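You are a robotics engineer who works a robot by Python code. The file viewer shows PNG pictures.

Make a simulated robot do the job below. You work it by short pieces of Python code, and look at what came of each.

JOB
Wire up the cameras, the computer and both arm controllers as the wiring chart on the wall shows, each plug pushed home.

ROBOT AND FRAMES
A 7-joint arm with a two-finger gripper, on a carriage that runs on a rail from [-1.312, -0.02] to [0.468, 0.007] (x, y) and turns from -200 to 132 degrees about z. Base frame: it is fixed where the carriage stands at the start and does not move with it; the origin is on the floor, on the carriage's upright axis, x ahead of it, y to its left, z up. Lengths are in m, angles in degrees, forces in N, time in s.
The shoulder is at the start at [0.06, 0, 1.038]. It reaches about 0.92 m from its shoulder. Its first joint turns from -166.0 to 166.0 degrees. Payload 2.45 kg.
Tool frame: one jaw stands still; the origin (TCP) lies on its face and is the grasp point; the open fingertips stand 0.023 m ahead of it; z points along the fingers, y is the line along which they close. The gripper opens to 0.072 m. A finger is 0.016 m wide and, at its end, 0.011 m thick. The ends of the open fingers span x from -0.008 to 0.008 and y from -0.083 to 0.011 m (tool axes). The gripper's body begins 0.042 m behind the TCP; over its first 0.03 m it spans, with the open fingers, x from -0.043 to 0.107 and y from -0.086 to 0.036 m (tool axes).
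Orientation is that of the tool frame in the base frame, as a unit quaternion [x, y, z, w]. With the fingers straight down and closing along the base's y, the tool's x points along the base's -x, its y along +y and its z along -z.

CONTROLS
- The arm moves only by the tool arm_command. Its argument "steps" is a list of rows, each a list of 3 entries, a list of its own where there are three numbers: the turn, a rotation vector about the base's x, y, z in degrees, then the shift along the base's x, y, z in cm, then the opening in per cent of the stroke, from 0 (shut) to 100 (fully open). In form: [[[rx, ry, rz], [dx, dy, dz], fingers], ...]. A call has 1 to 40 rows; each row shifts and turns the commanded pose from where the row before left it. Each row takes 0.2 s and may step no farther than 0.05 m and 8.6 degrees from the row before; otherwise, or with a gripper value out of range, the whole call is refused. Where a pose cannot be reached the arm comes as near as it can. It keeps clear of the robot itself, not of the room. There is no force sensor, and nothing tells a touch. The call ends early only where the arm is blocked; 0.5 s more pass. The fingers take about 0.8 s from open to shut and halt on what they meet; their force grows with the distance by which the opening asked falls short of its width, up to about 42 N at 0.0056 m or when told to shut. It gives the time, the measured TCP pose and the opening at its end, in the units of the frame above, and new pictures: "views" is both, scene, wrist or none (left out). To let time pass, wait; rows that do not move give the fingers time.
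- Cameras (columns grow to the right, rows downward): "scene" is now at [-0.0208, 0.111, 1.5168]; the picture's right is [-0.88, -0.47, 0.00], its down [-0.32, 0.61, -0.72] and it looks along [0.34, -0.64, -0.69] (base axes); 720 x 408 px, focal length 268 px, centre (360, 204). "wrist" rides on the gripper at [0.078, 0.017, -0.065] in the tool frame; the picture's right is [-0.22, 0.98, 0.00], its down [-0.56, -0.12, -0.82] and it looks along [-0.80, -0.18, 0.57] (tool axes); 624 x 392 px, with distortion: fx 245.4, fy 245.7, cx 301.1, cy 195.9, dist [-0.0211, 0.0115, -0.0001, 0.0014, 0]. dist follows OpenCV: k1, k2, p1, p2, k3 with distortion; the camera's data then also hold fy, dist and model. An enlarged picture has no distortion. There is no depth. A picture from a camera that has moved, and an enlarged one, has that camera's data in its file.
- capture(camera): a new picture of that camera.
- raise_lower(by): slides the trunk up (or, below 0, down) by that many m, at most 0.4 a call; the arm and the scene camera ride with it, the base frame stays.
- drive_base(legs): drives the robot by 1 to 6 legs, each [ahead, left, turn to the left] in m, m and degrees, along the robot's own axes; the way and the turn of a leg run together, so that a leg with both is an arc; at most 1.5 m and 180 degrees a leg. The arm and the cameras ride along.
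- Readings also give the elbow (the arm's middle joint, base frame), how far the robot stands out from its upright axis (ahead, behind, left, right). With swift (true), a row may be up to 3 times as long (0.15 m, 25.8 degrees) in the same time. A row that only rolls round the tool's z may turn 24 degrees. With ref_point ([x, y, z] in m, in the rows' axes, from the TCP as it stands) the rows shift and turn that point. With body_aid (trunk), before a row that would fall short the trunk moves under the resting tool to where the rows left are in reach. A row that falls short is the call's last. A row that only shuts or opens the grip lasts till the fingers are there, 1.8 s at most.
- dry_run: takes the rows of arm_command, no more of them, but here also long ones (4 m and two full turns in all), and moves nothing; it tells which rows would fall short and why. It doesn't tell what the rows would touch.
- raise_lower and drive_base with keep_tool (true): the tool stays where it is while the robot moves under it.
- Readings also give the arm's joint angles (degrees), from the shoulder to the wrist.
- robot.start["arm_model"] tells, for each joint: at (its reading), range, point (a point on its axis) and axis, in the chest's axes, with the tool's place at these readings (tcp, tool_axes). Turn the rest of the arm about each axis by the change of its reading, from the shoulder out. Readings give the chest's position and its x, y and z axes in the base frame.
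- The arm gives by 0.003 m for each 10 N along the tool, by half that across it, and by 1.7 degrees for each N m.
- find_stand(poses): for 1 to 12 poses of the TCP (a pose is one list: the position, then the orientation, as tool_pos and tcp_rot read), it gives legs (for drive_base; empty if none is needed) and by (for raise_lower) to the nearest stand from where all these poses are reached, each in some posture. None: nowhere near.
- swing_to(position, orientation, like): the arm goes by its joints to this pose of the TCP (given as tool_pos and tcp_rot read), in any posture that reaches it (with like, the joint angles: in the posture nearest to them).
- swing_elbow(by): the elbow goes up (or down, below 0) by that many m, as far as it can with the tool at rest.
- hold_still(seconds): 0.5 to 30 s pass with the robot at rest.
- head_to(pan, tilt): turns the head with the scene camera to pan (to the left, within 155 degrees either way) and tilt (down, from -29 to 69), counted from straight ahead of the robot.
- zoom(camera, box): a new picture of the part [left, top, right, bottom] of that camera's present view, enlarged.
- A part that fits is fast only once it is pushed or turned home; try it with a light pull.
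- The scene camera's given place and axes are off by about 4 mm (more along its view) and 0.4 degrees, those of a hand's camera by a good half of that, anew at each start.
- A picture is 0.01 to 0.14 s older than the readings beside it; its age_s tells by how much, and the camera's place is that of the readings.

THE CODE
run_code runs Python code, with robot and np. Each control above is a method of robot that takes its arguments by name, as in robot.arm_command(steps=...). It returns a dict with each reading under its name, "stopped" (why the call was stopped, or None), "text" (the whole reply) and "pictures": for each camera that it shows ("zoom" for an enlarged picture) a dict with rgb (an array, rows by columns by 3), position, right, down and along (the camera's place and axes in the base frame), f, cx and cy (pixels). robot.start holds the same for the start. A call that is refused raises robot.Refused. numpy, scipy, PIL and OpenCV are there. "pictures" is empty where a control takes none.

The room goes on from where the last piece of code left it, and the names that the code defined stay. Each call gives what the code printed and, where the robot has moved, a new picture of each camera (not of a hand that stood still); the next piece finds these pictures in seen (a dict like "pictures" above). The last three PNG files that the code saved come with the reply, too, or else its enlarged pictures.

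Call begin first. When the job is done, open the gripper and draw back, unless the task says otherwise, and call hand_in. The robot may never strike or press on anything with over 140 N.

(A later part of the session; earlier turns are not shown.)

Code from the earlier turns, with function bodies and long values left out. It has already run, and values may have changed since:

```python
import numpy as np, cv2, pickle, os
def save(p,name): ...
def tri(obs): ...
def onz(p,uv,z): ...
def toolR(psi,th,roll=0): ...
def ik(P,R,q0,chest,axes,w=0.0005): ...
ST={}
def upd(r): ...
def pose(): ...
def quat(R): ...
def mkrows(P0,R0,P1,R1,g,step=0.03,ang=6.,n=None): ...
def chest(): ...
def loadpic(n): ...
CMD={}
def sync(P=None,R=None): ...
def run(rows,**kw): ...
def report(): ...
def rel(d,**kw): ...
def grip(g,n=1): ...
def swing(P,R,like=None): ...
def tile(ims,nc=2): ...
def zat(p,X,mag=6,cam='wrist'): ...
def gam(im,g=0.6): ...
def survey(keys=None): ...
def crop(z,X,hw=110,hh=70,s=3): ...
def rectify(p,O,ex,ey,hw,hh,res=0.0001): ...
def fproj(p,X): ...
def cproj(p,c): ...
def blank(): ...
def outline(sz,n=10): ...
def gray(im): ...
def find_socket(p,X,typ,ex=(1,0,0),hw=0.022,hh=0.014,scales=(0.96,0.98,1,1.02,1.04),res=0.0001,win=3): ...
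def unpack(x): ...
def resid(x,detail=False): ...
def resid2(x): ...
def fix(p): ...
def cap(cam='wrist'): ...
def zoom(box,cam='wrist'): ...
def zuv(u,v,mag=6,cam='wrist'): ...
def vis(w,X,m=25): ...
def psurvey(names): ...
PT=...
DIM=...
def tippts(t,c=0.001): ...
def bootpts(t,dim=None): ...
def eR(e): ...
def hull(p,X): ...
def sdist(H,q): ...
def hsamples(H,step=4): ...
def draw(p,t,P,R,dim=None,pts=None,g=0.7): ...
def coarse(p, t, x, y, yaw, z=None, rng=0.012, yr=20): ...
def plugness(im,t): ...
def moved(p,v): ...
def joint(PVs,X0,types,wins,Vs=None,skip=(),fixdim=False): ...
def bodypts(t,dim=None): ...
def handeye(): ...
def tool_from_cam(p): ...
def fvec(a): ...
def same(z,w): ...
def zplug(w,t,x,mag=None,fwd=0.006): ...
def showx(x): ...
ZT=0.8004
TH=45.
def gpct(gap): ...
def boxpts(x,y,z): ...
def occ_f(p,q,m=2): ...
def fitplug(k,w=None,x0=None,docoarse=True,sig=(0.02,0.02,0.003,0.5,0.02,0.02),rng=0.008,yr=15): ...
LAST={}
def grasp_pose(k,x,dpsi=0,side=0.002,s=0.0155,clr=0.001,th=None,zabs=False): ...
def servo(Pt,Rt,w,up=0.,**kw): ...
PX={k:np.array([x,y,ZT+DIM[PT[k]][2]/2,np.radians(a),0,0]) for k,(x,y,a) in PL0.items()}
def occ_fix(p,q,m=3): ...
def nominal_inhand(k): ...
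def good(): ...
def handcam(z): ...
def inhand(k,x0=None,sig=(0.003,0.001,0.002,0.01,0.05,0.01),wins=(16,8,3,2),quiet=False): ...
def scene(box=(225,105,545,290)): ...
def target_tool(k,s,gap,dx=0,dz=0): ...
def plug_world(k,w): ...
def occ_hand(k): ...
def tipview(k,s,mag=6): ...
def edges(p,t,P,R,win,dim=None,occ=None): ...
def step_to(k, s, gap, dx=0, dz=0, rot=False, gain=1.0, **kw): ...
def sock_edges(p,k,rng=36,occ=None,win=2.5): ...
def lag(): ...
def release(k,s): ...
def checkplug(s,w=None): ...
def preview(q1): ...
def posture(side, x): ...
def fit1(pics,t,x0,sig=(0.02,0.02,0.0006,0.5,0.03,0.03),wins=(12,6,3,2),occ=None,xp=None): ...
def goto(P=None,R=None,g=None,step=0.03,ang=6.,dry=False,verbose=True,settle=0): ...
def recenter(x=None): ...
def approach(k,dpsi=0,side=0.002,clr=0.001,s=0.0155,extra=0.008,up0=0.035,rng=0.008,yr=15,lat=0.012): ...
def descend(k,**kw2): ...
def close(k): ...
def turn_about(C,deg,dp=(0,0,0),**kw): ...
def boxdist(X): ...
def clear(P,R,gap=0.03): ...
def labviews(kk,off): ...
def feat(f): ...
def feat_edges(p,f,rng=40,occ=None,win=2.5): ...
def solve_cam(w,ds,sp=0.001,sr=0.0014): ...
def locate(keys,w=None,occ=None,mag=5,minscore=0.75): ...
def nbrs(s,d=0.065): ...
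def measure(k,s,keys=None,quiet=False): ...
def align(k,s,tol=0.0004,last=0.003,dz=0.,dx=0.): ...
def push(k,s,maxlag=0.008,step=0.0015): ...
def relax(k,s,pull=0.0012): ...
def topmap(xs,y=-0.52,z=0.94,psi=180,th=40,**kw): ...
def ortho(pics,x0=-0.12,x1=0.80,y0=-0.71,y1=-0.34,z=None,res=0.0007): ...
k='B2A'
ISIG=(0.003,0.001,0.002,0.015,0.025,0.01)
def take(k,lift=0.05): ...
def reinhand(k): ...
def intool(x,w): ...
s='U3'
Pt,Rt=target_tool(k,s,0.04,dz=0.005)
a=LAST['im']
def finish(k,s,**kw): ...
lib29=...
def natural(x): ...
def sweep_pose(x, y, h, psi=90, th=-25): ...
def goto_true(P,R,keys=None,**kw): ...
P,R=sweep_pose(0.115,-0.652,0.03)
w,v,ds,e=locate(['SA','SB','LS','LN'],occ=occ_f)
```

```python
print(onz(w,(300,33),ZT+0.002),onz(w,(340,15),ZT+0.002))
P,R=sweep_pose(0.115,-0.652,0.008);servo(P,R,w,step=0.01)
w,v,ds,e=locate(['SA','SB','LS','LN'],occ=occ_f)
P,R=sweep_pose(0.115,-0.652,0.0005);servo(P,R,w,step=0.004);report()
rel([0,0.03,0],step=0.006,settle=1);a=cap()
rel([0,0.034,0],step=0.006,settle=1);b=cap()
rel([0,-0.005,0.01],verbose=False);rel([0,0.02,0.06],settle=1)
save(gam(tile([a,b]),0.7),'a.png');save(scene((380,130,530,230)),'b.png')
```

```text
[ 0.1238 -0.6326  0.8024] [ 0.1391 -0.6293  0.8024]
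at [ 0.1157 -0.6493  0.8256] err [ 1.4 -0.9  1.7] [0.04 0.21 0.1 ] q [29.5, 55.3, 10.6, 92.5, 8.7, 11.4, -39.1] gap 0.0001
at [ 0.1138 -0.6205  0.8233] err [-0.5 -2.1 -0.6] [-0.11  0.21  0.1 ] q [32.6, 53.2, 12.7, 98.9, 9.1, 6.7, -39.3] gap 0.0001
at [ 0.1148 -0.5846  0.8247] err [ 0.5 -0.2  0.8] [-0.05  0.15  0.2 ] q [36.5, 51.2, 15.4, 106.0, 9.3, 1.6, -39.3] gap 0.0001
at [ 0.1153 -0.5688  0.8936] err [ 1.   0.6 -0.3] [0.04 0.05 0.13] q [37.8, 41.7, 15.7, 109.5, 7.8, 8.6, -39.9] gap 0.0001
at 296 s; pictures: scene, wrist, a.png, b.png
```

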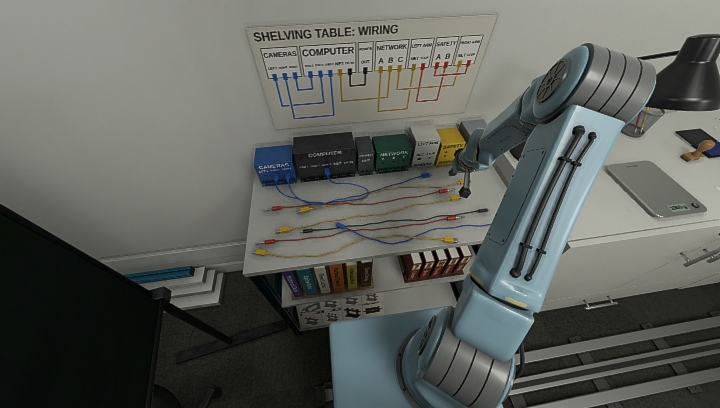

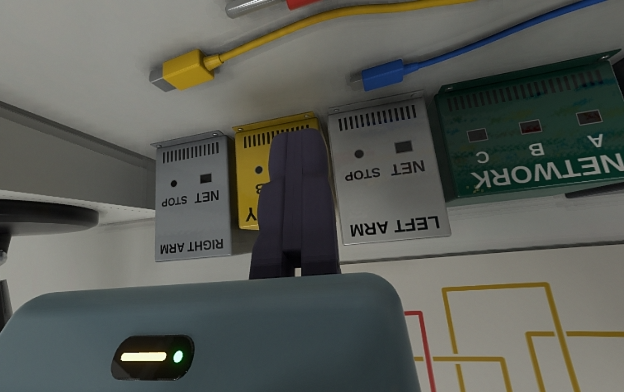

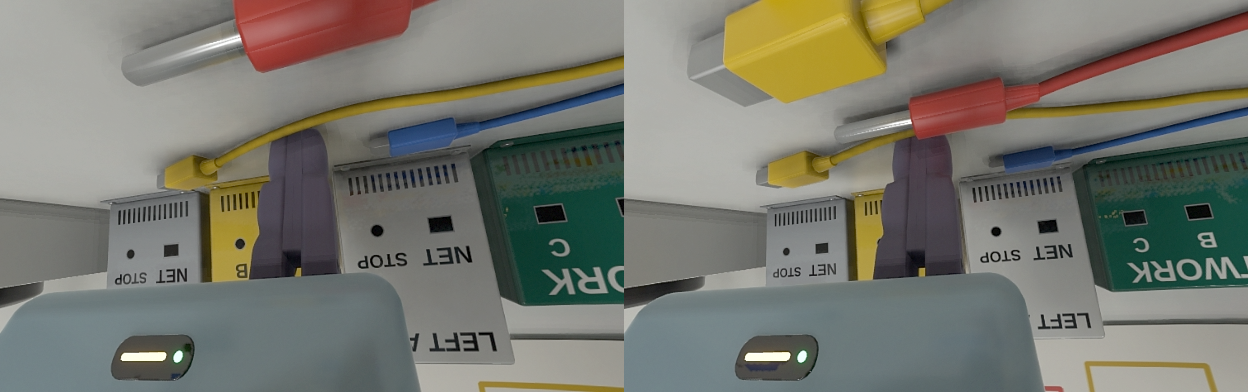

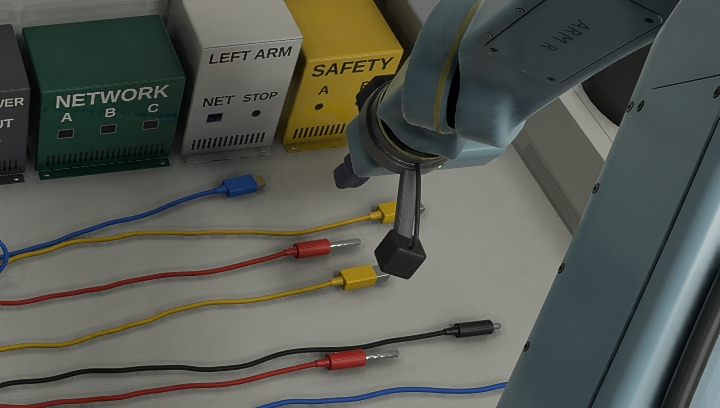

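```python
w=cap();print('Y1 cable',[onz(w,uv,ZT+0.002)[:2] for uv in [(300,25),(350,10),(440,3)]],'B1',[onz(w,uv,ZT+0.002)[:2] for uv in [(430,62),(480,43)]])
P,R=sweep_pose(0.212,-0.655,0.03);goto(P+[0,0.0,0.03],R);goto(P,R,settle=1)
w,v,ds,e=locate(['NC','NB','LS','LN'],occ=occ_f);P,R=sweep_pose(0.212,-0.655,0.008);servo(P,R,w,step=0.01)
w,v,ds,e=locate(['NC','NB','LS','LN'],occ=occ_f);P,R=sweep_pose(0.212,-0.655,0.0005);servo(P,R,w,step=0.004);report();a=cap()
rel([0,0.050,0],step=0.006,settle=1);b=cap()
rel([0,-0.005,0.01],verbose=False);rel([0,0.02,0.06],settle=1)
posture('R',0.2);ps=topmap([0.24,0.14],y=-0.55,z=0.92)
save(gam(tile([a,b]),0.7),'a.png');save(ortho(ps,x0=-0.1,x1=0.4,y1=-0.45,res=0.0005),'b.png')
```

```text
Y1 cable [array([ 0.1185, -0.5861]), array([ 0.1454, -0.5848]), array([ 0.192 , -0.5944])] B1 [array([ 0.2009, -0.6421]), array([ 0.2287, -0.6332])]
at [ 0.2125 -0.6538  0.8851] err [ 0.5 -1.3  0.8] [-0.32 -0.19 -0.12] q [16.0, 45.9, 4.7, 99.4, 10.6, 12.1, -29.5] gap 0.0001
at [ 0.2122 -0.6513  0.8546] err [0.2 1.2 0.3] [-0.32 -0.19 -0.12] q [16.9, 49.1, 5.9, 99.5, 11.3, 8.2, -29.0] gap 0.0001
at [ 0.2122 -0.6532  0.8254] err [-0.2 -0.3  1.4] [0.28 0.15 0.18] q [16.8, 52.6, 6.0, 98.6, 11.4, 5.7, -28.8] gap 0.0001
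at [ 0.2127 -0.6027  0.8251] err [0.3 0.2 1.1] [0.02 0.05 0.12] q [21.0, 49.3, 9.6, 109.5, 12.1, -2.9, -27.8] gap 0.0001
at [ 0.2135 -0.5856  0.8924] err [ 1.1  2.3 -1.6] [0.28 0.11 0.03] q [21.0, 39.7, 8.8, 113.1, 10.5, 4.3, -28.6] gap 0.0001
swing [  7.  17.   4. 119. -64.  62. -77.] [ 0.1155 -0.546   1.0301] [ 0.3163 -0.1031  1.4418]
at [ 0.1992 -0.4587  1.0614] err [-0.8  1.3  1.4] [-0.11 -0.09  0.03] q [6.8, 16.7, 3.4, 119.2, -64.1, 61.4, -77.6] gap 0.0001
at 313 s; pictures: scene, wrist, a.png, b.png
```

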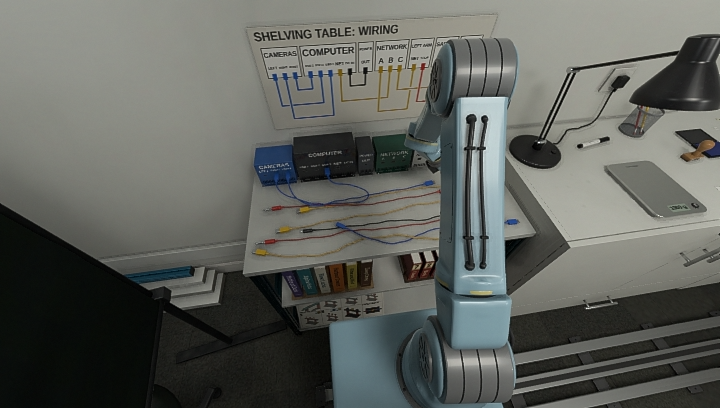

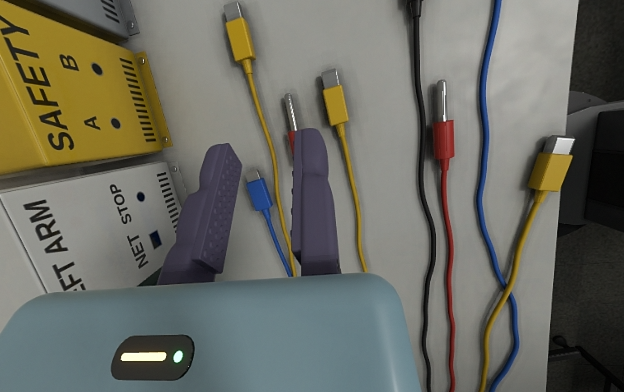

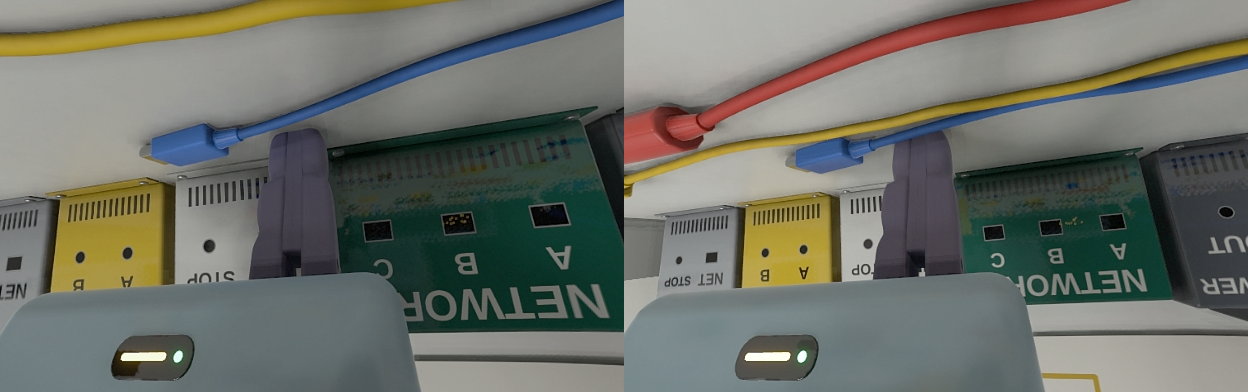

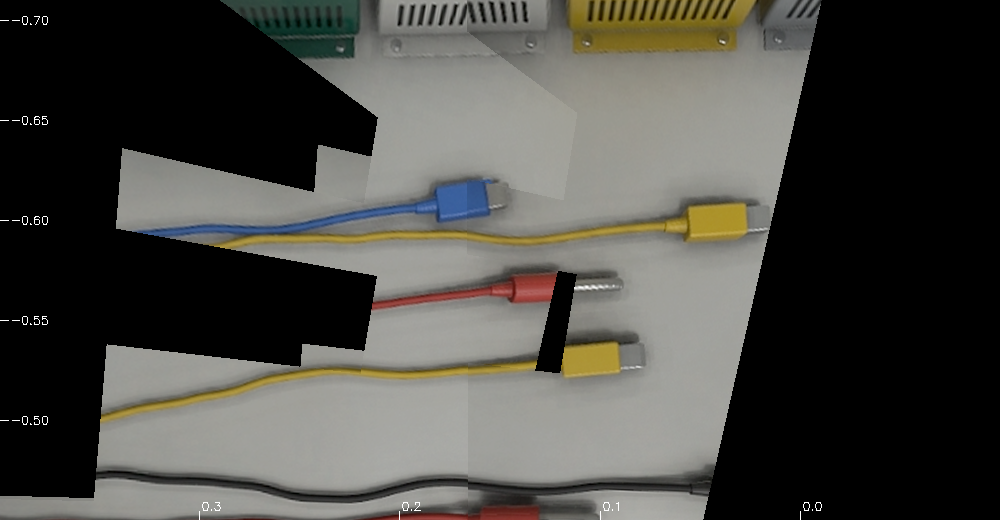

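```python
def tip_pose(x,y,h,psi,th=45):
    R=toolR(psi,th);tip=R@np.array([-0.008,0,0.023]);return np.array([x,y,ZT+h-0.0003])-tip,R
P,R=tip_pose(0.128,-0.610,0.001,208);print(clear(P,R,gap=0))
grip(0,2);goto(P+[0,0,0.035],R,settle=1)
w,v,ds,e=locate(['SA','SB','LS'],occ=occ_f);print(v is not None,tool_from_cam(w)[0]-CMD['P'])
servo(P,R,w,up=0.008,step=0.01);w,v,ds,e=locate(['SA','SB','LS'],occ=occ_f);a=w
servo(P,R,w,step=0.004);report()
rel([0,0.025,0],step=0.005,settle=1);b=cap()
rel([0,-0.003,0.015],step=0.008,verbose=False);rel([0.03,0,0.03],verbose=False)
k='B1A';PX[k]=np.array([0.155,-0.612,0.8049,np.radians(187),0,0])
for dp in (0,5,10,15): print(dp,clear(*grasp_pose(k,PX[k],dpsi=dp,side=0.003),gap=0.024))
approach(k,dpsi=10,side=0.003,extra=0.006)
save(gam(tile([a,b]),0.7),'a.png');save(LAST['im'],'b.png')
```

```text
{'body': 15, 'flange': 68, 'wrist': 72, 'cam': 76, 'fing': 65}
at [ 0.1385 -0.6052  0.8565] err [ 1.1 -0.2 -1.5] [-0.23  0.04 -0.09] q [3.9, 50.3, -7.6, 107.3, -110.6, 34.7, -38.7] gap 0.0
True [-0.0023  0.0035 -0.0019]
at [ 0.1399 -0.6081  0.825 ] err [ 0.9 -0.9 -0.3] [ 0.23  0.03 -0.35] q [3.6, 54.6, -7.4, 105.5, -113.2, 35.8, -35.5] gap 0.0
at [ 0.1386 -0.5826  0.8272] err [-0.4 -0.4  1.9] [ 0.11 -0.07  0.23] q [4.2, 52.9, -7.1, 111.1, -121.1, 37.3, -28.5] gap 0.0
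0 {'body': 8, 'flange': 54, 'wrist': 34, 'cam': 88, 'fing': 54}
5 {'body': 11, 'flange': 59, 'wrist': 46, 'cam': 88, 'fing': 54}
10 {'body': 15, 'flange': 65, 'wrist': 57, 'cam': 87, 'fing': 53}
15 {'body': 19, 'flange': 70, 'wrist': 68, 'cam': 86, 'fing': 53}
at [ 0.1825 -0.5845  0.8587] err [ 0.8 -0.4  0.7] [ 0.15 -0.15  0.13] q [-1.6, 49.7, -6.3, 108.0, -94.4, 43.3, -44.8] gap 0.0369
[ 0.1557 -0.6101  0.806 ] [188.1  -0.   -1.3] (0.14, 217)
[ 0.1559 -0.6116  0.8063] [188.    0.3  -1. ] (0.11, 135)
at 323 s; pictures: scene, wrist, a.png, b.png
```

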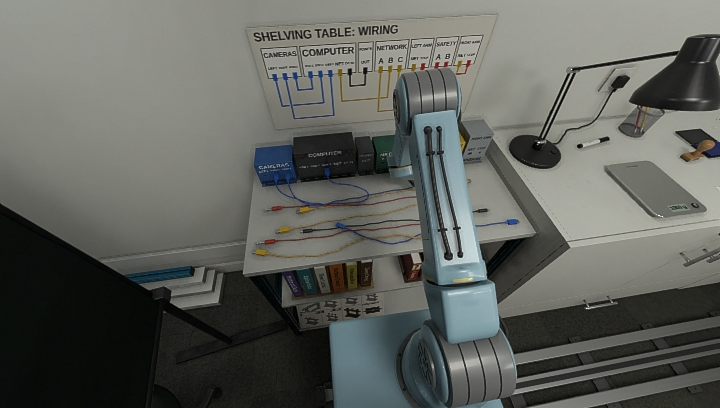

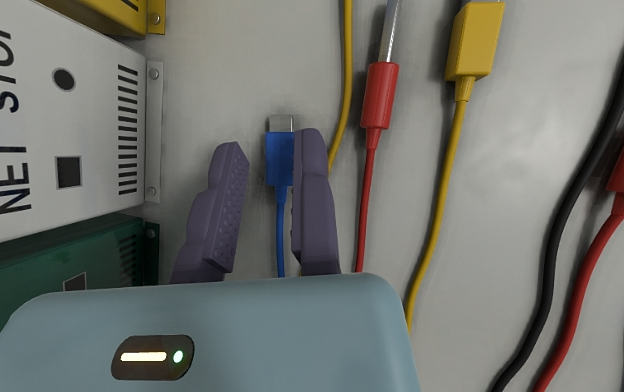

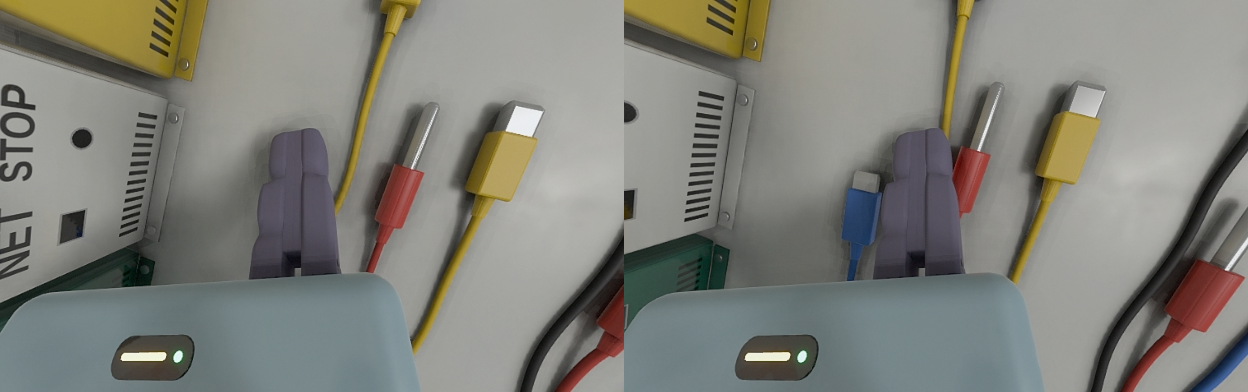

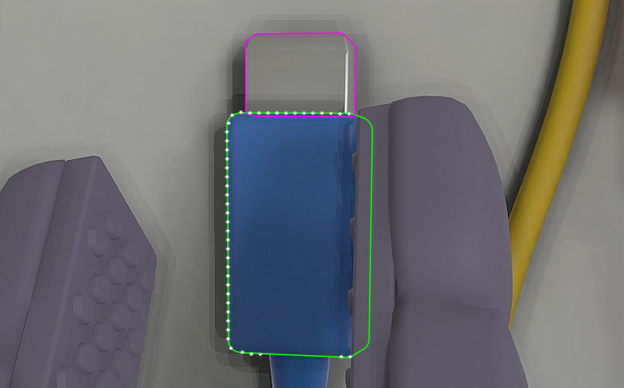

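```python
w=LAST['w'];x=PX[k];Rp=eR(x[3:])
for uv in [(345,110),(338,145),(332,165)]: print((Rp.T@(onz(w,uv,ZT+0.003)-x[:3])*1000).round(1))
LAST['kw'].update(dpsi=2,side=0.0012)
d=descend(k);a=LAST['im'];save(a,'a.png')
```

```text
[ 11.4 -32.5  -3.4]
[ -6.2 -29.8  -3.5]
[-16.7 -27.1  -3.5]
left to go (fwd,left,up) mm [ 0.6  3.1 -0.6] [ 0.1561 -0.6113  0.8054] [185.2   0.2  -0.9] (0.16, 148) tcp z 0.8242 0.8245
at 325 s; pictures: scene, wrist, a.png
```

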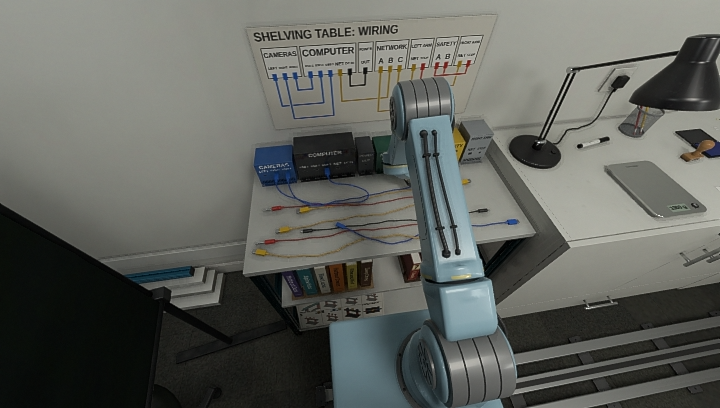

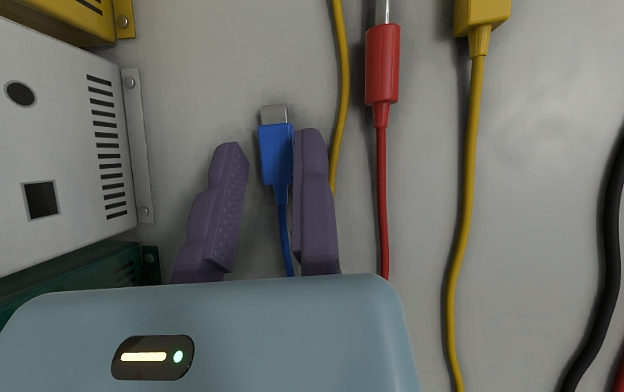

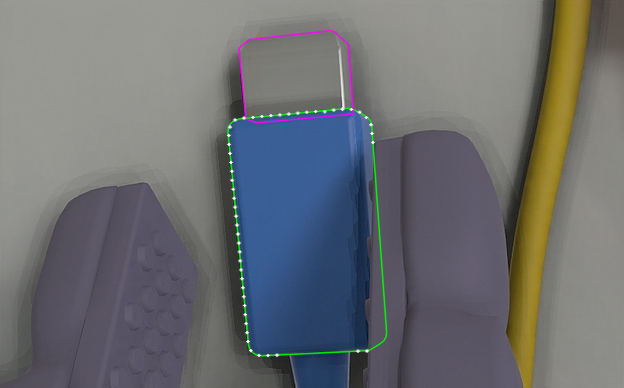

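```python
a=take(k,0.07);b=LAST['im']
goto([0.27,-0.595,0.94],toolR(230,45),step=0.02)
goto([0.42,-0.595,0.95],toolR(260,45),step=0.02)
s='U1';Pt,Rt=target_tool(k,s,0.05,dz=0.07);goto(Pt,Rt,step=0.02,settle=2)
save(tile([a,b]),'a.png');save(scene(),'b.png')
```

```text
gap 0.0141
before grip [ 27.09  10.5  -18.73]
in hand [ 27.46   8.4  -18.56] [-1.13  0.25  0.  ] (0.16, 125)
in hand [ 27.46   8.4  -18.56] [-0.5  0.   0. ] (9.0, 0)
at [ 0.2715 -0.5941  0.9397] err [ 1.5  0.9 -0.3] [0.04 0.1  0.31] q [-5.1, 35.7, -2.8, 119.0, -118.5, 33.6, -42.2] gap 0.0002
at [ 0.4195 -0.5957  0.9502] err [-0.5 -0.7  0.2] [-0.03  0.27  0.06] q [-9.8, 33.5, 6.7, 121.4, -137.5, 31.0, -39.7] gap 0.0002
at [ 0.5854 -0.5978  0.9344] err [1.  0.8 0.3] [-0.08 -0.1   0.17] q [-25.8, 39.9, 7.4, 110.5, -123.8, 31.3, -50.8] gap 0.0002
at 335 s; pictures: scene, wrist, a.png, b.png
```

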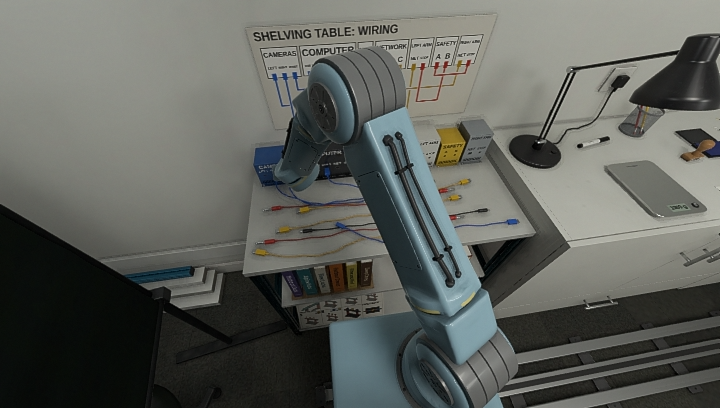

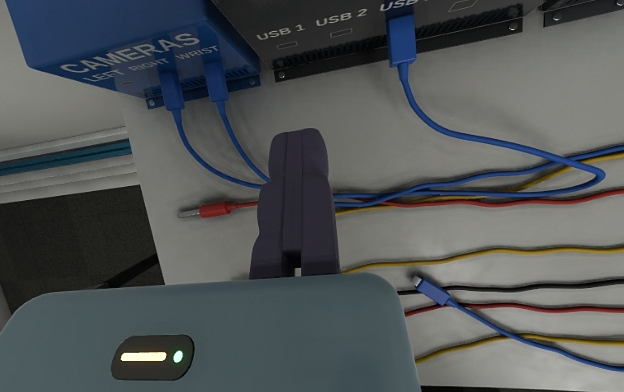

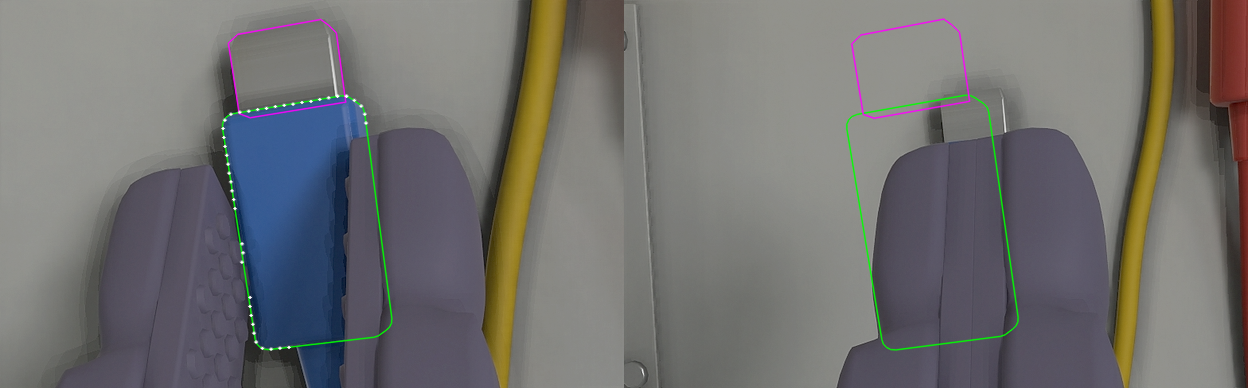

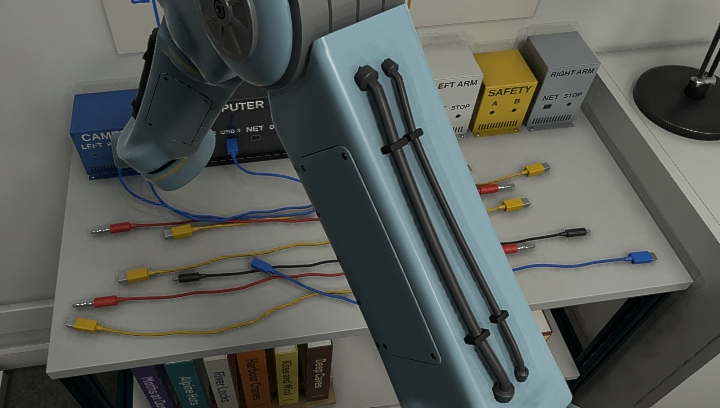

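```python
lib30=r'''
def held(k):
    if abs(ST['finger_gap']-(DIM[PT[k]][1]-0.0015))>0.002: raise RuntimeError('plug not held, gap %s'%ST['finger_gap'])
def take(k,lift=0.05):
    z0=intool(PX[k],LAST['w'])[0];z0=(toolR(0,TH)@z0);close(k);t=PT[k];held(k)
    x0=np.array([z0[0],DIM[t][1]/2+0.0005,z0[2],np.radians(-0.7),0,PX[k][5] if t in 'jd' else 0])
    print('before grip',(z0*1000).round(2));LAST['ih0']=x0
    xa=inhand(k,x0,sig=ISIG,wins=(24,12,6,3,2.5,2));a=LAST['im']
    rel([0,0,0.004],step=0.002,verbose=False,settle=1);held(k);inhand(k,xa,sig=ISIG,wins=(6,3,2.5,2));LAST['im4']=LAST['im']
    rel([0,0,0.012],step=0.004,verbose=False);held(k);rel([0,0,lift-0.016],step=0.015,settle=1,verbose=False);held(k)
    xb=inhand(k,np.r_[xa[:3],x0[3:5],xa[5] if t in 'jd' else 0],sig=ISIG,wins=(6,3,2.5,2));LAST['ihs']=[xa,xb];good();return a
'''
open('lib30.py','w').write(lib30); exec(lib30)
goto([0.42,-0.56,0.96],toolR(240,45),g=50,verbose=False);goto([0.22,-0.56,0.90],toolR(195,45),settle=1)
x=fitplug(k,rng=0.015,yr=25,sig=(0.02,0.02,0.002,0.5,0.1,0.1));print(showx(x),LAST['e']);save(LAST['im'],'a.png')
```

```text
at [ 0.2201 -0.5607  0.8977] err [ 0.1 -0.7 -2.3] [ 0.06 -0.04  0.15] q [-6.3, 43.4, -6.2, 112.7, -88.4, 47.4, -48.3] gap 0.0358
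[ 0.1539 -0.6139  0.8059] [186.8  -0.4  -0.9] (0.13, 208)
at 339 s; pictures: scene, wrist, a.png
```

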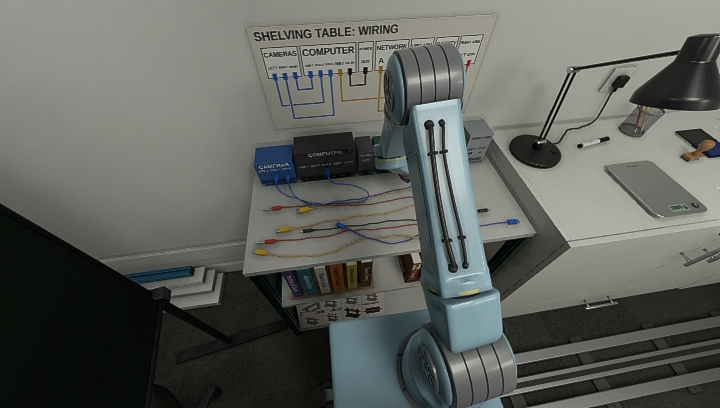

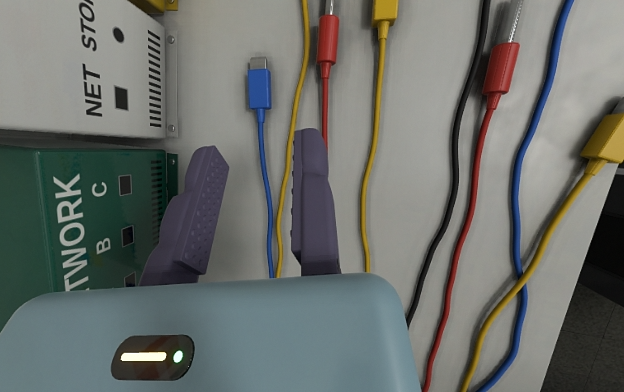

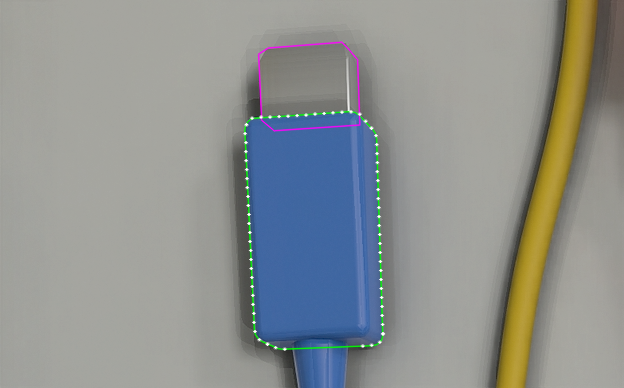

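```python
def touchup(k,d,tol=0.0005):
    # correct what is left of the descent
    for i in range(2):
        if abs(d[2])<tol and abs(d[1])<0.0015 and abs(d[0])<0.0015: break
        Pg,Rg=grasp_pose(k,PX[k],**LAST['kw']);servo(Pg,Rg,LAST['w'],step=0.004)
        x=fitplug(k,docoarse=False,sig=(0.02,0.02,0.002,0.5,0.01,0.01));Pg,Rg=grasp_pose(k,x,**LAST['kw']);P,R=tool_from_cam(LAST['w']);d=toolR(0,TH)@R.T@(Pg-P);print('left',(d*1000).round(1))
approach(k,dpsi=1,side=0.002,extra=0.005,clr=0.0003,s=0.015)
print(clear(*grasp_pose(k,PX[k],**LAST['kw']),gap=0.023))
d=descend(k);touchup(k,d)
a=take(k,0.05);save(tile([a,LAST['im4'],LAST['im']]),'a.png')
```

```text
at [ 0.186  -0.5893  0.8582] err [ 1.7 -1.3 -0.2] [0.14 0.02 0.35] q [-2.4, 51.5, -6.3, 102.8, -83.3, 49.2, -51.4] gap 0.0343
[ 0.1538 -0.6134  0.8069] [186.8  -0.4  -1.4] (0.14, 214)
[ 0.1541 -0.6141  0.806 ] [186.8  -0.5  -1.4] (0.14, 131)
{'body': 6, 'flange': 51, 'wrist': 33, 'cam': 85, 'fing': 52}
left to go (fwd,left,up) mm [-0.7  0.6 -0.6] [ 0.1538 -0.6148  0.8062] [186.7  -0.5  -1.3] (0.12, 137) tcp z 0.8243 0.8238
left [ 0.3 -0.5  0.3]
gap 0.0145
before grip [ 25.87   9.22 -17.3 ]
in hand [ 25.84   8.6  -17.41] [-0.4  -0.21  0.01] (0.22, 126)
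in hand [ 25.84   8.59 -17.36] [-0.38 -0.32 -0.01] (0.26, 125)
in hand [ 25.88   8.65 -17.66] [-0.33 -0.29  0.01] (0.11, 125)
at 348 s; pictures: scene, wrist, a.png
```

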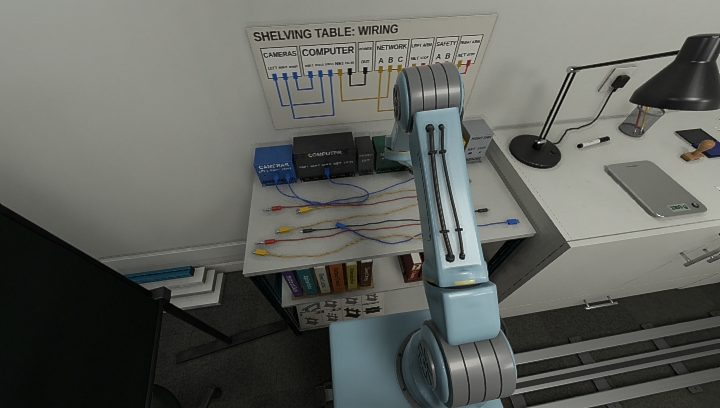

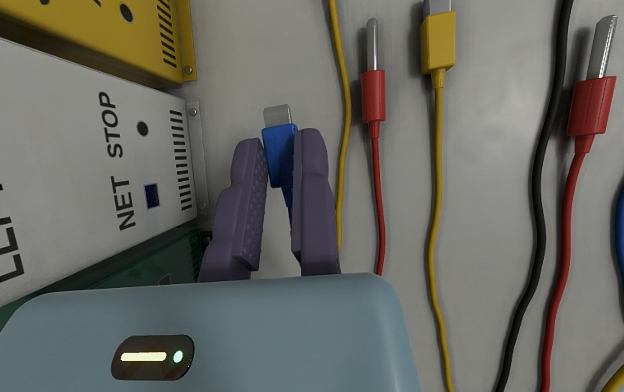

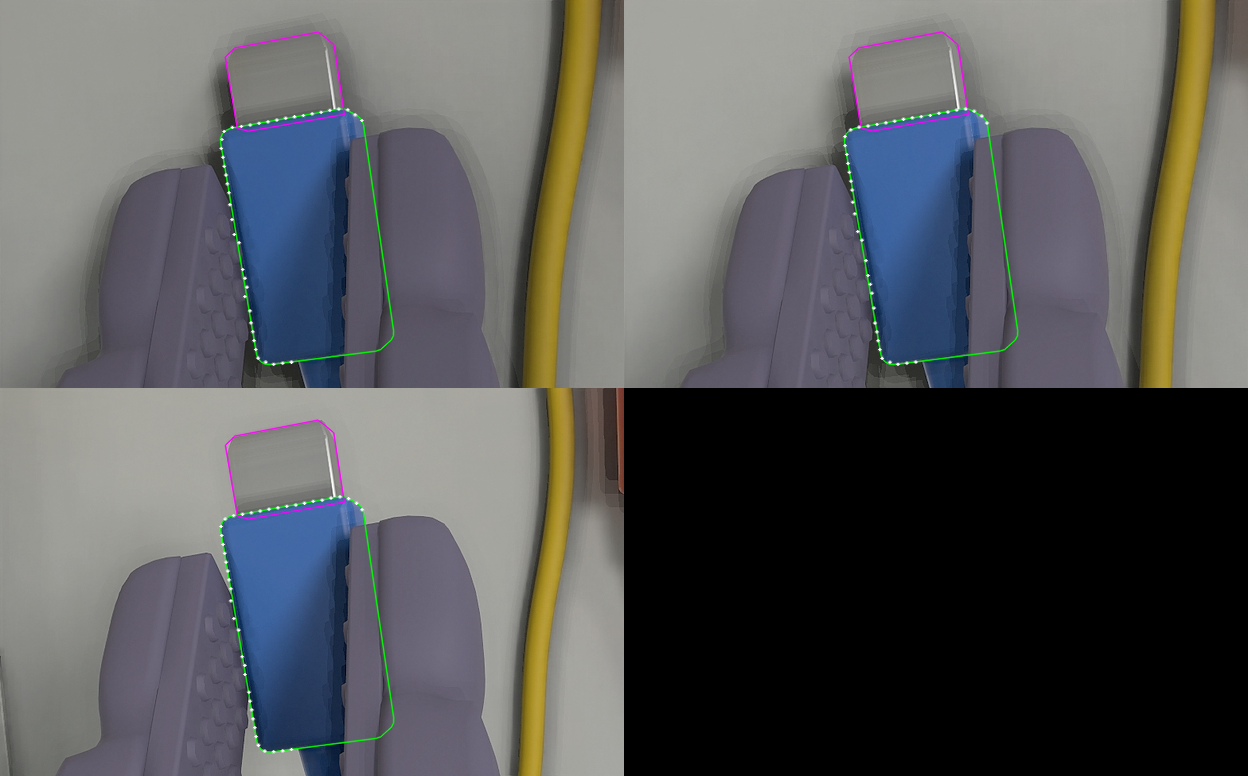

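```python
goto([0.27,-0.595,0.94],toolR(230,45),step=0.02);held(k)
goto([0.42,-0.595,0.95],toolR(260,45),step=0.02);held(k)
s='U1';Pt,Rt=target_tool(k,s,0.05,dz=0.07);goto(Pt,Rt,step=0.02,settle=1);held(k)
Pt,Rt=target_tool(k,s,0.035,dz=0.005);goto(Pt,Rt,step=0.015,settle=1);held(k)
reinhand(k);a=LAST['im']
align(k,s);save(tile([a,tipview(k,s)]),'a.png');save(scene(),'b.png')
```

```text
at [ 0.2726 -0.5943  0.9384] err [ 2.6  0.7 -1.6] [ 0.23 -0.14  0.12] q [-6.8, 36.1, -5.2, 118.9, -118.4, 32.1, -40.8] gap 0.0145
at [ 0.4193 -0.5953  0.9494] err [-0.7 -0.3 -0.6] [ 0.23 -0.17 -0.13] q [-11.0, 33.8, 5.1, 121.3, -138.2, 30.2, -37.7] gap 0.0145
at [ 0.5861 -0.5997  0.9328] err [ 1.8  0.6 -0.5] [-0.04  0.24 -0.07] q [-27.7, 40.6, 4.8, 109.6, -122.4, 29.8, -50.4] gap 0.0145
at [ 0.5847 -0.6132  0.8666] err [ 0.2  2.1 -1.7] [-0.09  0.13 -0.11] q [-25.1, 49.3, 7.2, 106.7, -134.1, 34.6, -42.5] gap 0.0145
in hand [ 25.93   8.59 -17.72] [-0.51 -0.01  0.03] (0.13, 123)
use [ 25.91   8.62 -17.69] [-0.42 -0.15  0.02]
tip [-2.65 36.23  2.44] ang [-0.3  0.2 -0.2] lag [-2.4  1.2 -2.4] sU1,lCW e0.21 sdz0.16
tip [ 0.69 19.95 -0.35] ang [0.3 0.2 0.2] lag [-2.   1.1 -2.7] sU1,lU1,sU2,lU2,lCW e0.34 sdz0.08
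tip [0.08 8.88 0.16] ang [-0.2 -0.1 -0.1] lag [-1.7  2.  -2.6] sU1,lU1,sU2,lU2,lCW e0.37 sdz0.08
tip [ 0.49  4.54 -0.59] ang [-0.2 -0.  -0.2] lag [-1.3  2.6 -3.1] sU1,lU1,sU2,lU2,lCW e0.36 sdz0.08
tip [0.39 2.68 0.55] ang [-0.1 -0.2 -0.1] lag [-1.1  2.3 -2.5] sU1,lU1,sU2,lU2,lCW e0.43 sdz0.09
tip [-0.94  1.76  0.43] ang [-0.2 -0.2 -0.1] lag [-2.1  1.5 -2.2] lU1,sU2,lU2,lCW e0.29 sdz0.09
tip [-0.9   1.78 -0.86] ang [-0.2 -0.3 -0.1] lag [-2.7  1.3 -3.3] lU1,lU2,lCW e0.13 sdz0.11
tip [0.2  1.63 0.29] ang [-0.2 -0.1 -0.1] lag [-2.2  0.9 -2.6] sU1,lU1,sU2,lU2,lCW e0.36 sdz0.09
at 360 s; pictures: scene, wrist, a.png, b.png
```

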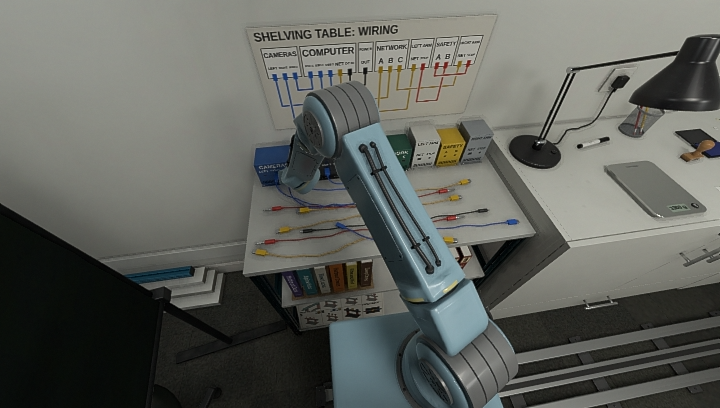

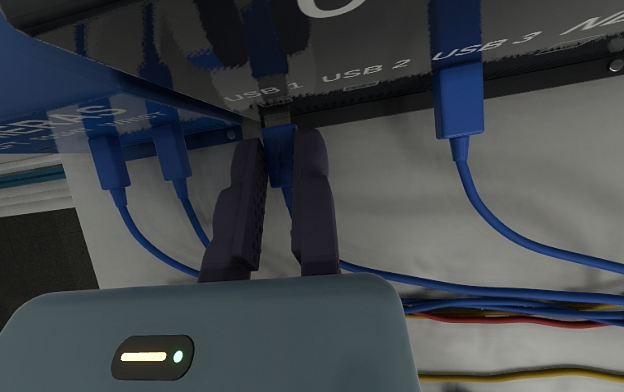

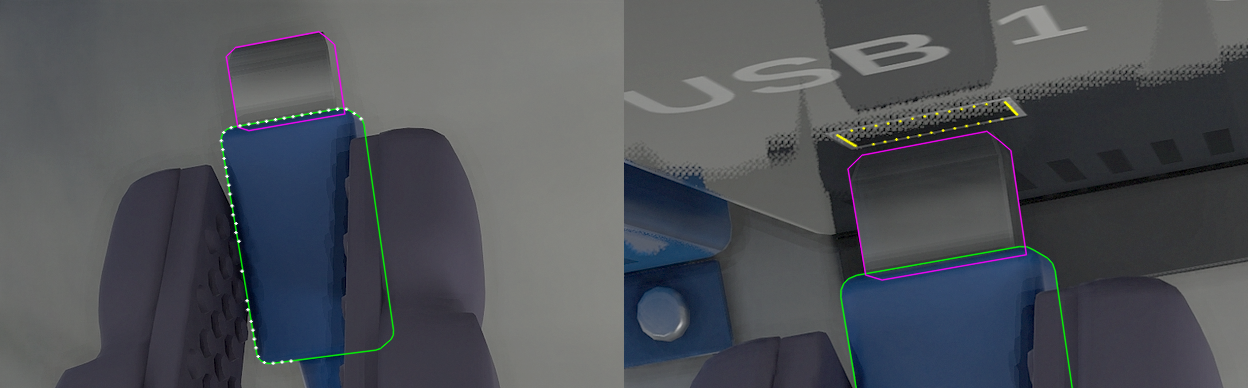

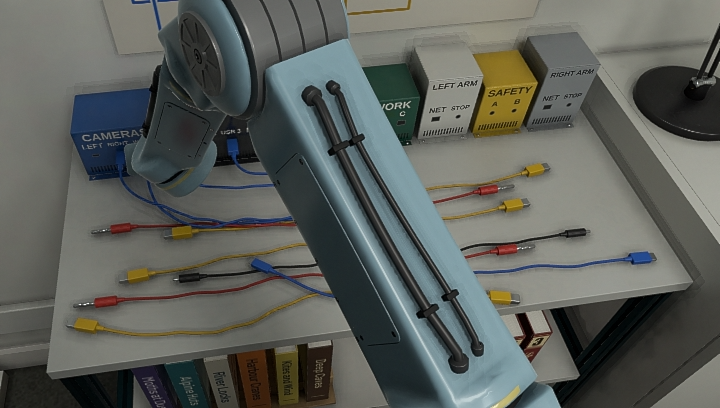

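```python
if finish(k,s):
    posture('R',0.55);ps=topmap([0.66,0.56,0.46,0.36,0.26,0.16,0.08],z=0.96,th=38)
    save(ortho(ps),'b.png')
```

```text
tip [0.01 0.43 0.33] ang [-0.2 -0.2 -0.1] lag [-2.3  1.2 -2.5] lU1,sU2,lU2,lCW e0.32 sdz0.09
tip [-0.09 -0.68  0.04] ang [-0.1 -0.2 -0.1] lag [-2.5  1.6 -2.8] lU1,lU2,lCW e0.15 sdz0.11
tip [ 0.16 -2.16  0.07] ang [-0.2 -0.2 -0.1] lag [-2.2  1.7 -2.8] lU1,sU2,lU2,lCW e0.32 sdz0.10
tip [ 0.2  -2.54  0.06] ang [-0.1  0.  -0.1] lag [-2.2  2.7 -2.5] lU1,sU2,lU2,lCW e0.31 sdz0.10
tip [ 0.29 -3.46  0.04] ang [-0.1 -0.  -0.1] lag [-2.1  3.3 -2.4] lU1,sU2,lU2,lCW e0.30 sdz0.10
tip [ 0.27 -4.34  0.09] ang [-0.1 -0.  -0.2] lag [-2.2  4.8 -2.2] lU1,sU2,lU2,lCW e0.29 sdz0.11
tip [ 0.32 -5.11 -0.01] ang [-0.  -0.  -0.2] lag [-2.3  6.  -2.2] lU1,lU2,lCW e0.18 sdz0.13
tip [ 0.31 -7.62 -0.06] ang [-0.  -0.1 -0.1] lag [-2.3  5.2 -2. ] lU1,lU2,lCW e0.16 sdz0.13
tip [ 0.26 -9.35  0.06] ang [-0.1  0.  -0.1] lag [-2.3  5.  -1.7] lU1,sU2,lU2,lCW e0.38 sdz0.14
tip [ 0.34 -9.47 -0.07] ang [ 0.   0.1 -0.1] lag [-2.3  6.3 -1.8] lU1,lU2,lCW e0.18 sdz0.15
home
tip [ 0.27 -9.46  0.08] ang [-0.1 -0.4 -0.1] lag [-2.2 -0.1 -2.8] lU1,lU2,lCW e0.18 sdz0.14
holds a light pull
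U1 B1A shoulder x,gap,z [ 0.28 -0.32  0.02] [ 0.1 -0.4 -0.3] (0.3, 207) 4
at [ 0.5527 -0.461   1.0589] err [ 2.7 -1.  -1.1] [-0.14 -0.09 -0.07] q [-38.6, 29.9, 0.1, 96.9, -55.3, 93.5, -67.7] gap 0.0203
at 383 s; pictures: scene, wrist, a.png, b.png
```

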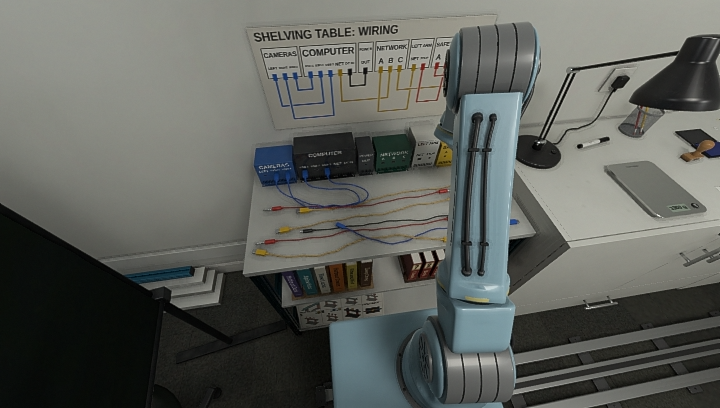

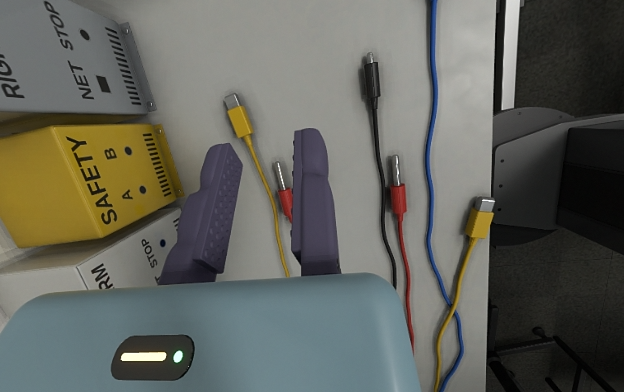

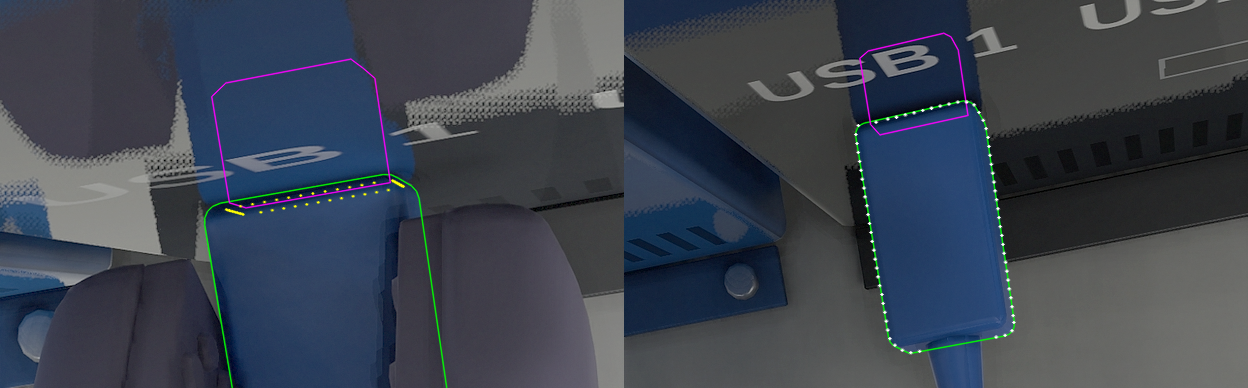

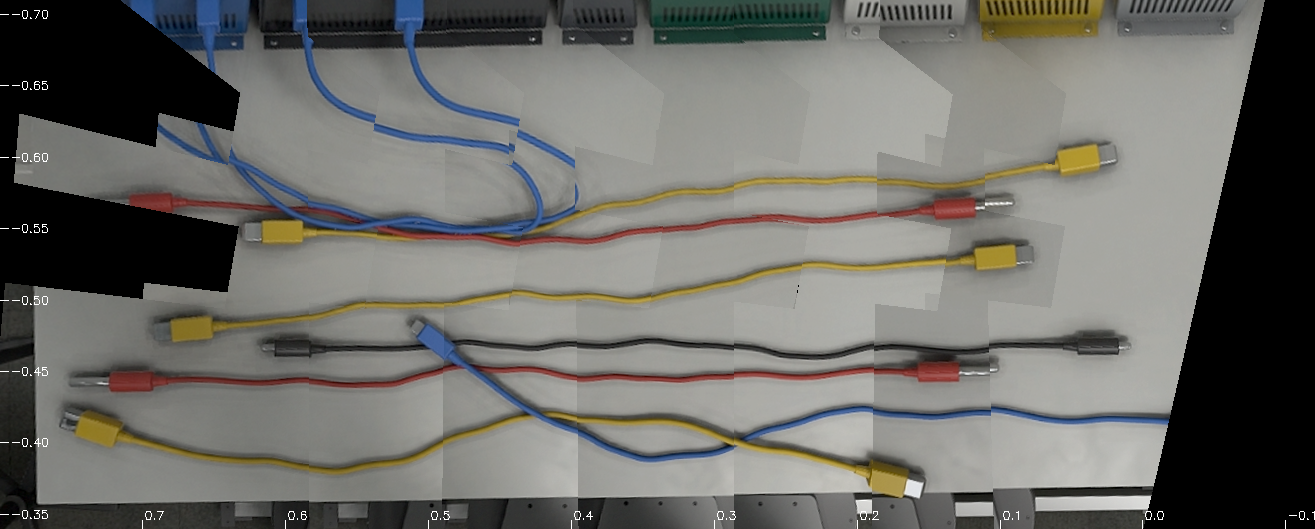

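```python
def pick(k,lift=0.05,**kw):
    kw.setdefault('clr',0.0004);kw.setdefault('s',0.015);kw.setdefault('extra',0.006)
    approach(k,**kw);c=clear(*grasp_pose(k,PX[k],**LAST['kw']),gap=ST['finger_gap']);print(c);assert min(c.values())>3
    d=descend(k);touchup(k,d);a0=LAST['im']
    a=take(k,lift);save(tile([a0,LAST['im']]),'a.png')
k='Y1R';PX[k]=np.array([0.029,-0.60,0.8064,np.radians(186),0,0])
print(clear(*grasp_pose(k,PX[k]),gap=0.023))
pick(k)
```

```text
{'body': 20, 'flange': 65, 'wrist': 42, 'cam': 102, 'fing': 68}
at [ 0.0602 -0.5752  0.8536] err [ 0.  -0.1 -3.8] [ 0.4  -0.12  0.04] q [1.1, 54.9, -21.4, 100.3, -74.9, 31.7, -55.1] gap 0.0344
[ 0.0325 -0.5975  0.8082] [189.6  -0.1  -0.1] (0.12, 177)
[ 0.032  -0.5976  0.8084] [189.3  -0.4  -0.1] (0.11, 118)
{'body': 25, 'flange': 71, 'wrist': 53, 'cam': 105, 'fing': 71}
left to go (fwd,left,up) mm [-0.2 -0.   0.3] [ 0.0322 -0.5976  0.8077] [189.5  -0.4   0. ] (0.13, 122) tcp z 0.8234 0.8232
gap 0.0135
before grip [ 25.43   9.42 -15.76]
in hand [ 25.68   8.16 -16.03] [-0.3  -0.31  0.08] (0.25, 112)
in hand [ 25.69   8.17 -15.99] [-0.27 -0.45  0.15] (0.24, 108)
in hand [ 25.73   8.24 -16.25] [-0.18 -0.48  0.05] (0.24, 105)
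at 393 s; pictures: scene, wrist, a.png
```

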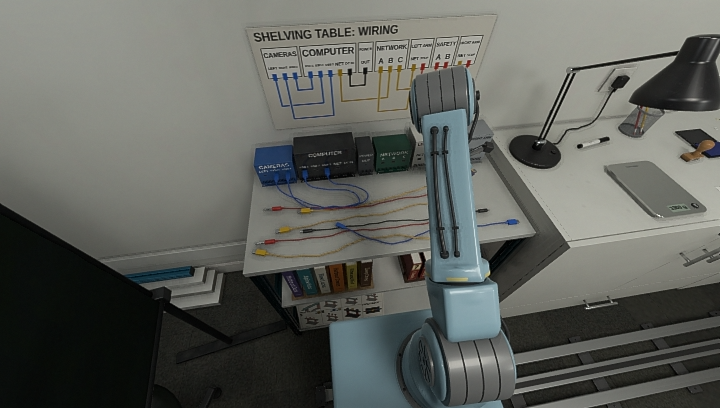

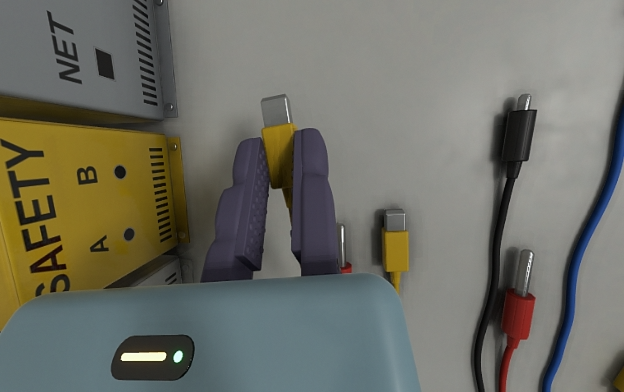

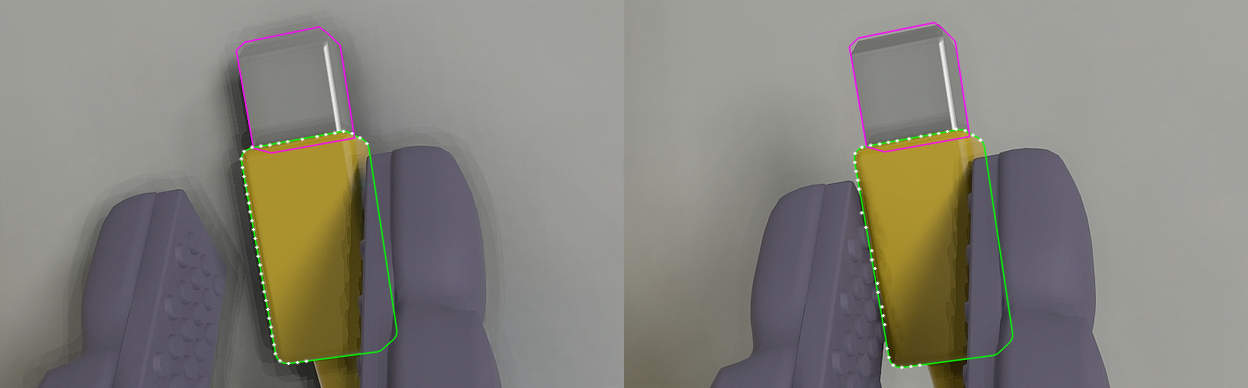

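```python
goto([0.12,-0.59,0.93],toolR(225,45),step=0.02);held(k)
s='NB';Pt,Rt=target_tool(k,s,0.045,dz=0.06);goto(Pt,Rt,step=0.02,settle=1);held(k)
Pt,Rt=target_tool(k,s,0.035,dz=0.005);goto(Pt,Rt,step=0.015,settle=1);held(k)
reinhand(k);a=LAST['im'];save(a,'a.png');save(scene(),'b.png');print(ST['elbow'])
```

```text
at [ 0.1228 -0.5925  0.9275] err [ 2.8 -2.5 -2.5] [-0.01 -0.2  -0.02] q [3.8, 39.9, -14.9, 114.7, -139.0, 20.9, -21.8] gap 0.0135
at [ 0.274  -0.6054  0.9203] err [ 1.3  0.3 -1.7] [-0.02  0.11  0.28] q [33.6, 42.3, 33.6, 121.5, -164.1, 29.0, -50.3] gap 0.0135
at [ 0.2745 -0.6152  0.8633] err [ 1.6  0.5 -3.7] [0.13 0.11 0.28] q [37.3, 53.7, 39.5, 119.3, -164.3, 38.4, -62.4] gap 0.0135
in hand [ 25.79   8.18 -16.3 ] [-0.39 -0.22  0.02] (0.25, 118)
use [ 25.76   8.21 -16.27] [-0.29 -0.35  0.04]
[0.1398, -0.343, 1.2552]
at 399 s; pictures: scene, wrist, a.png, b.png
```

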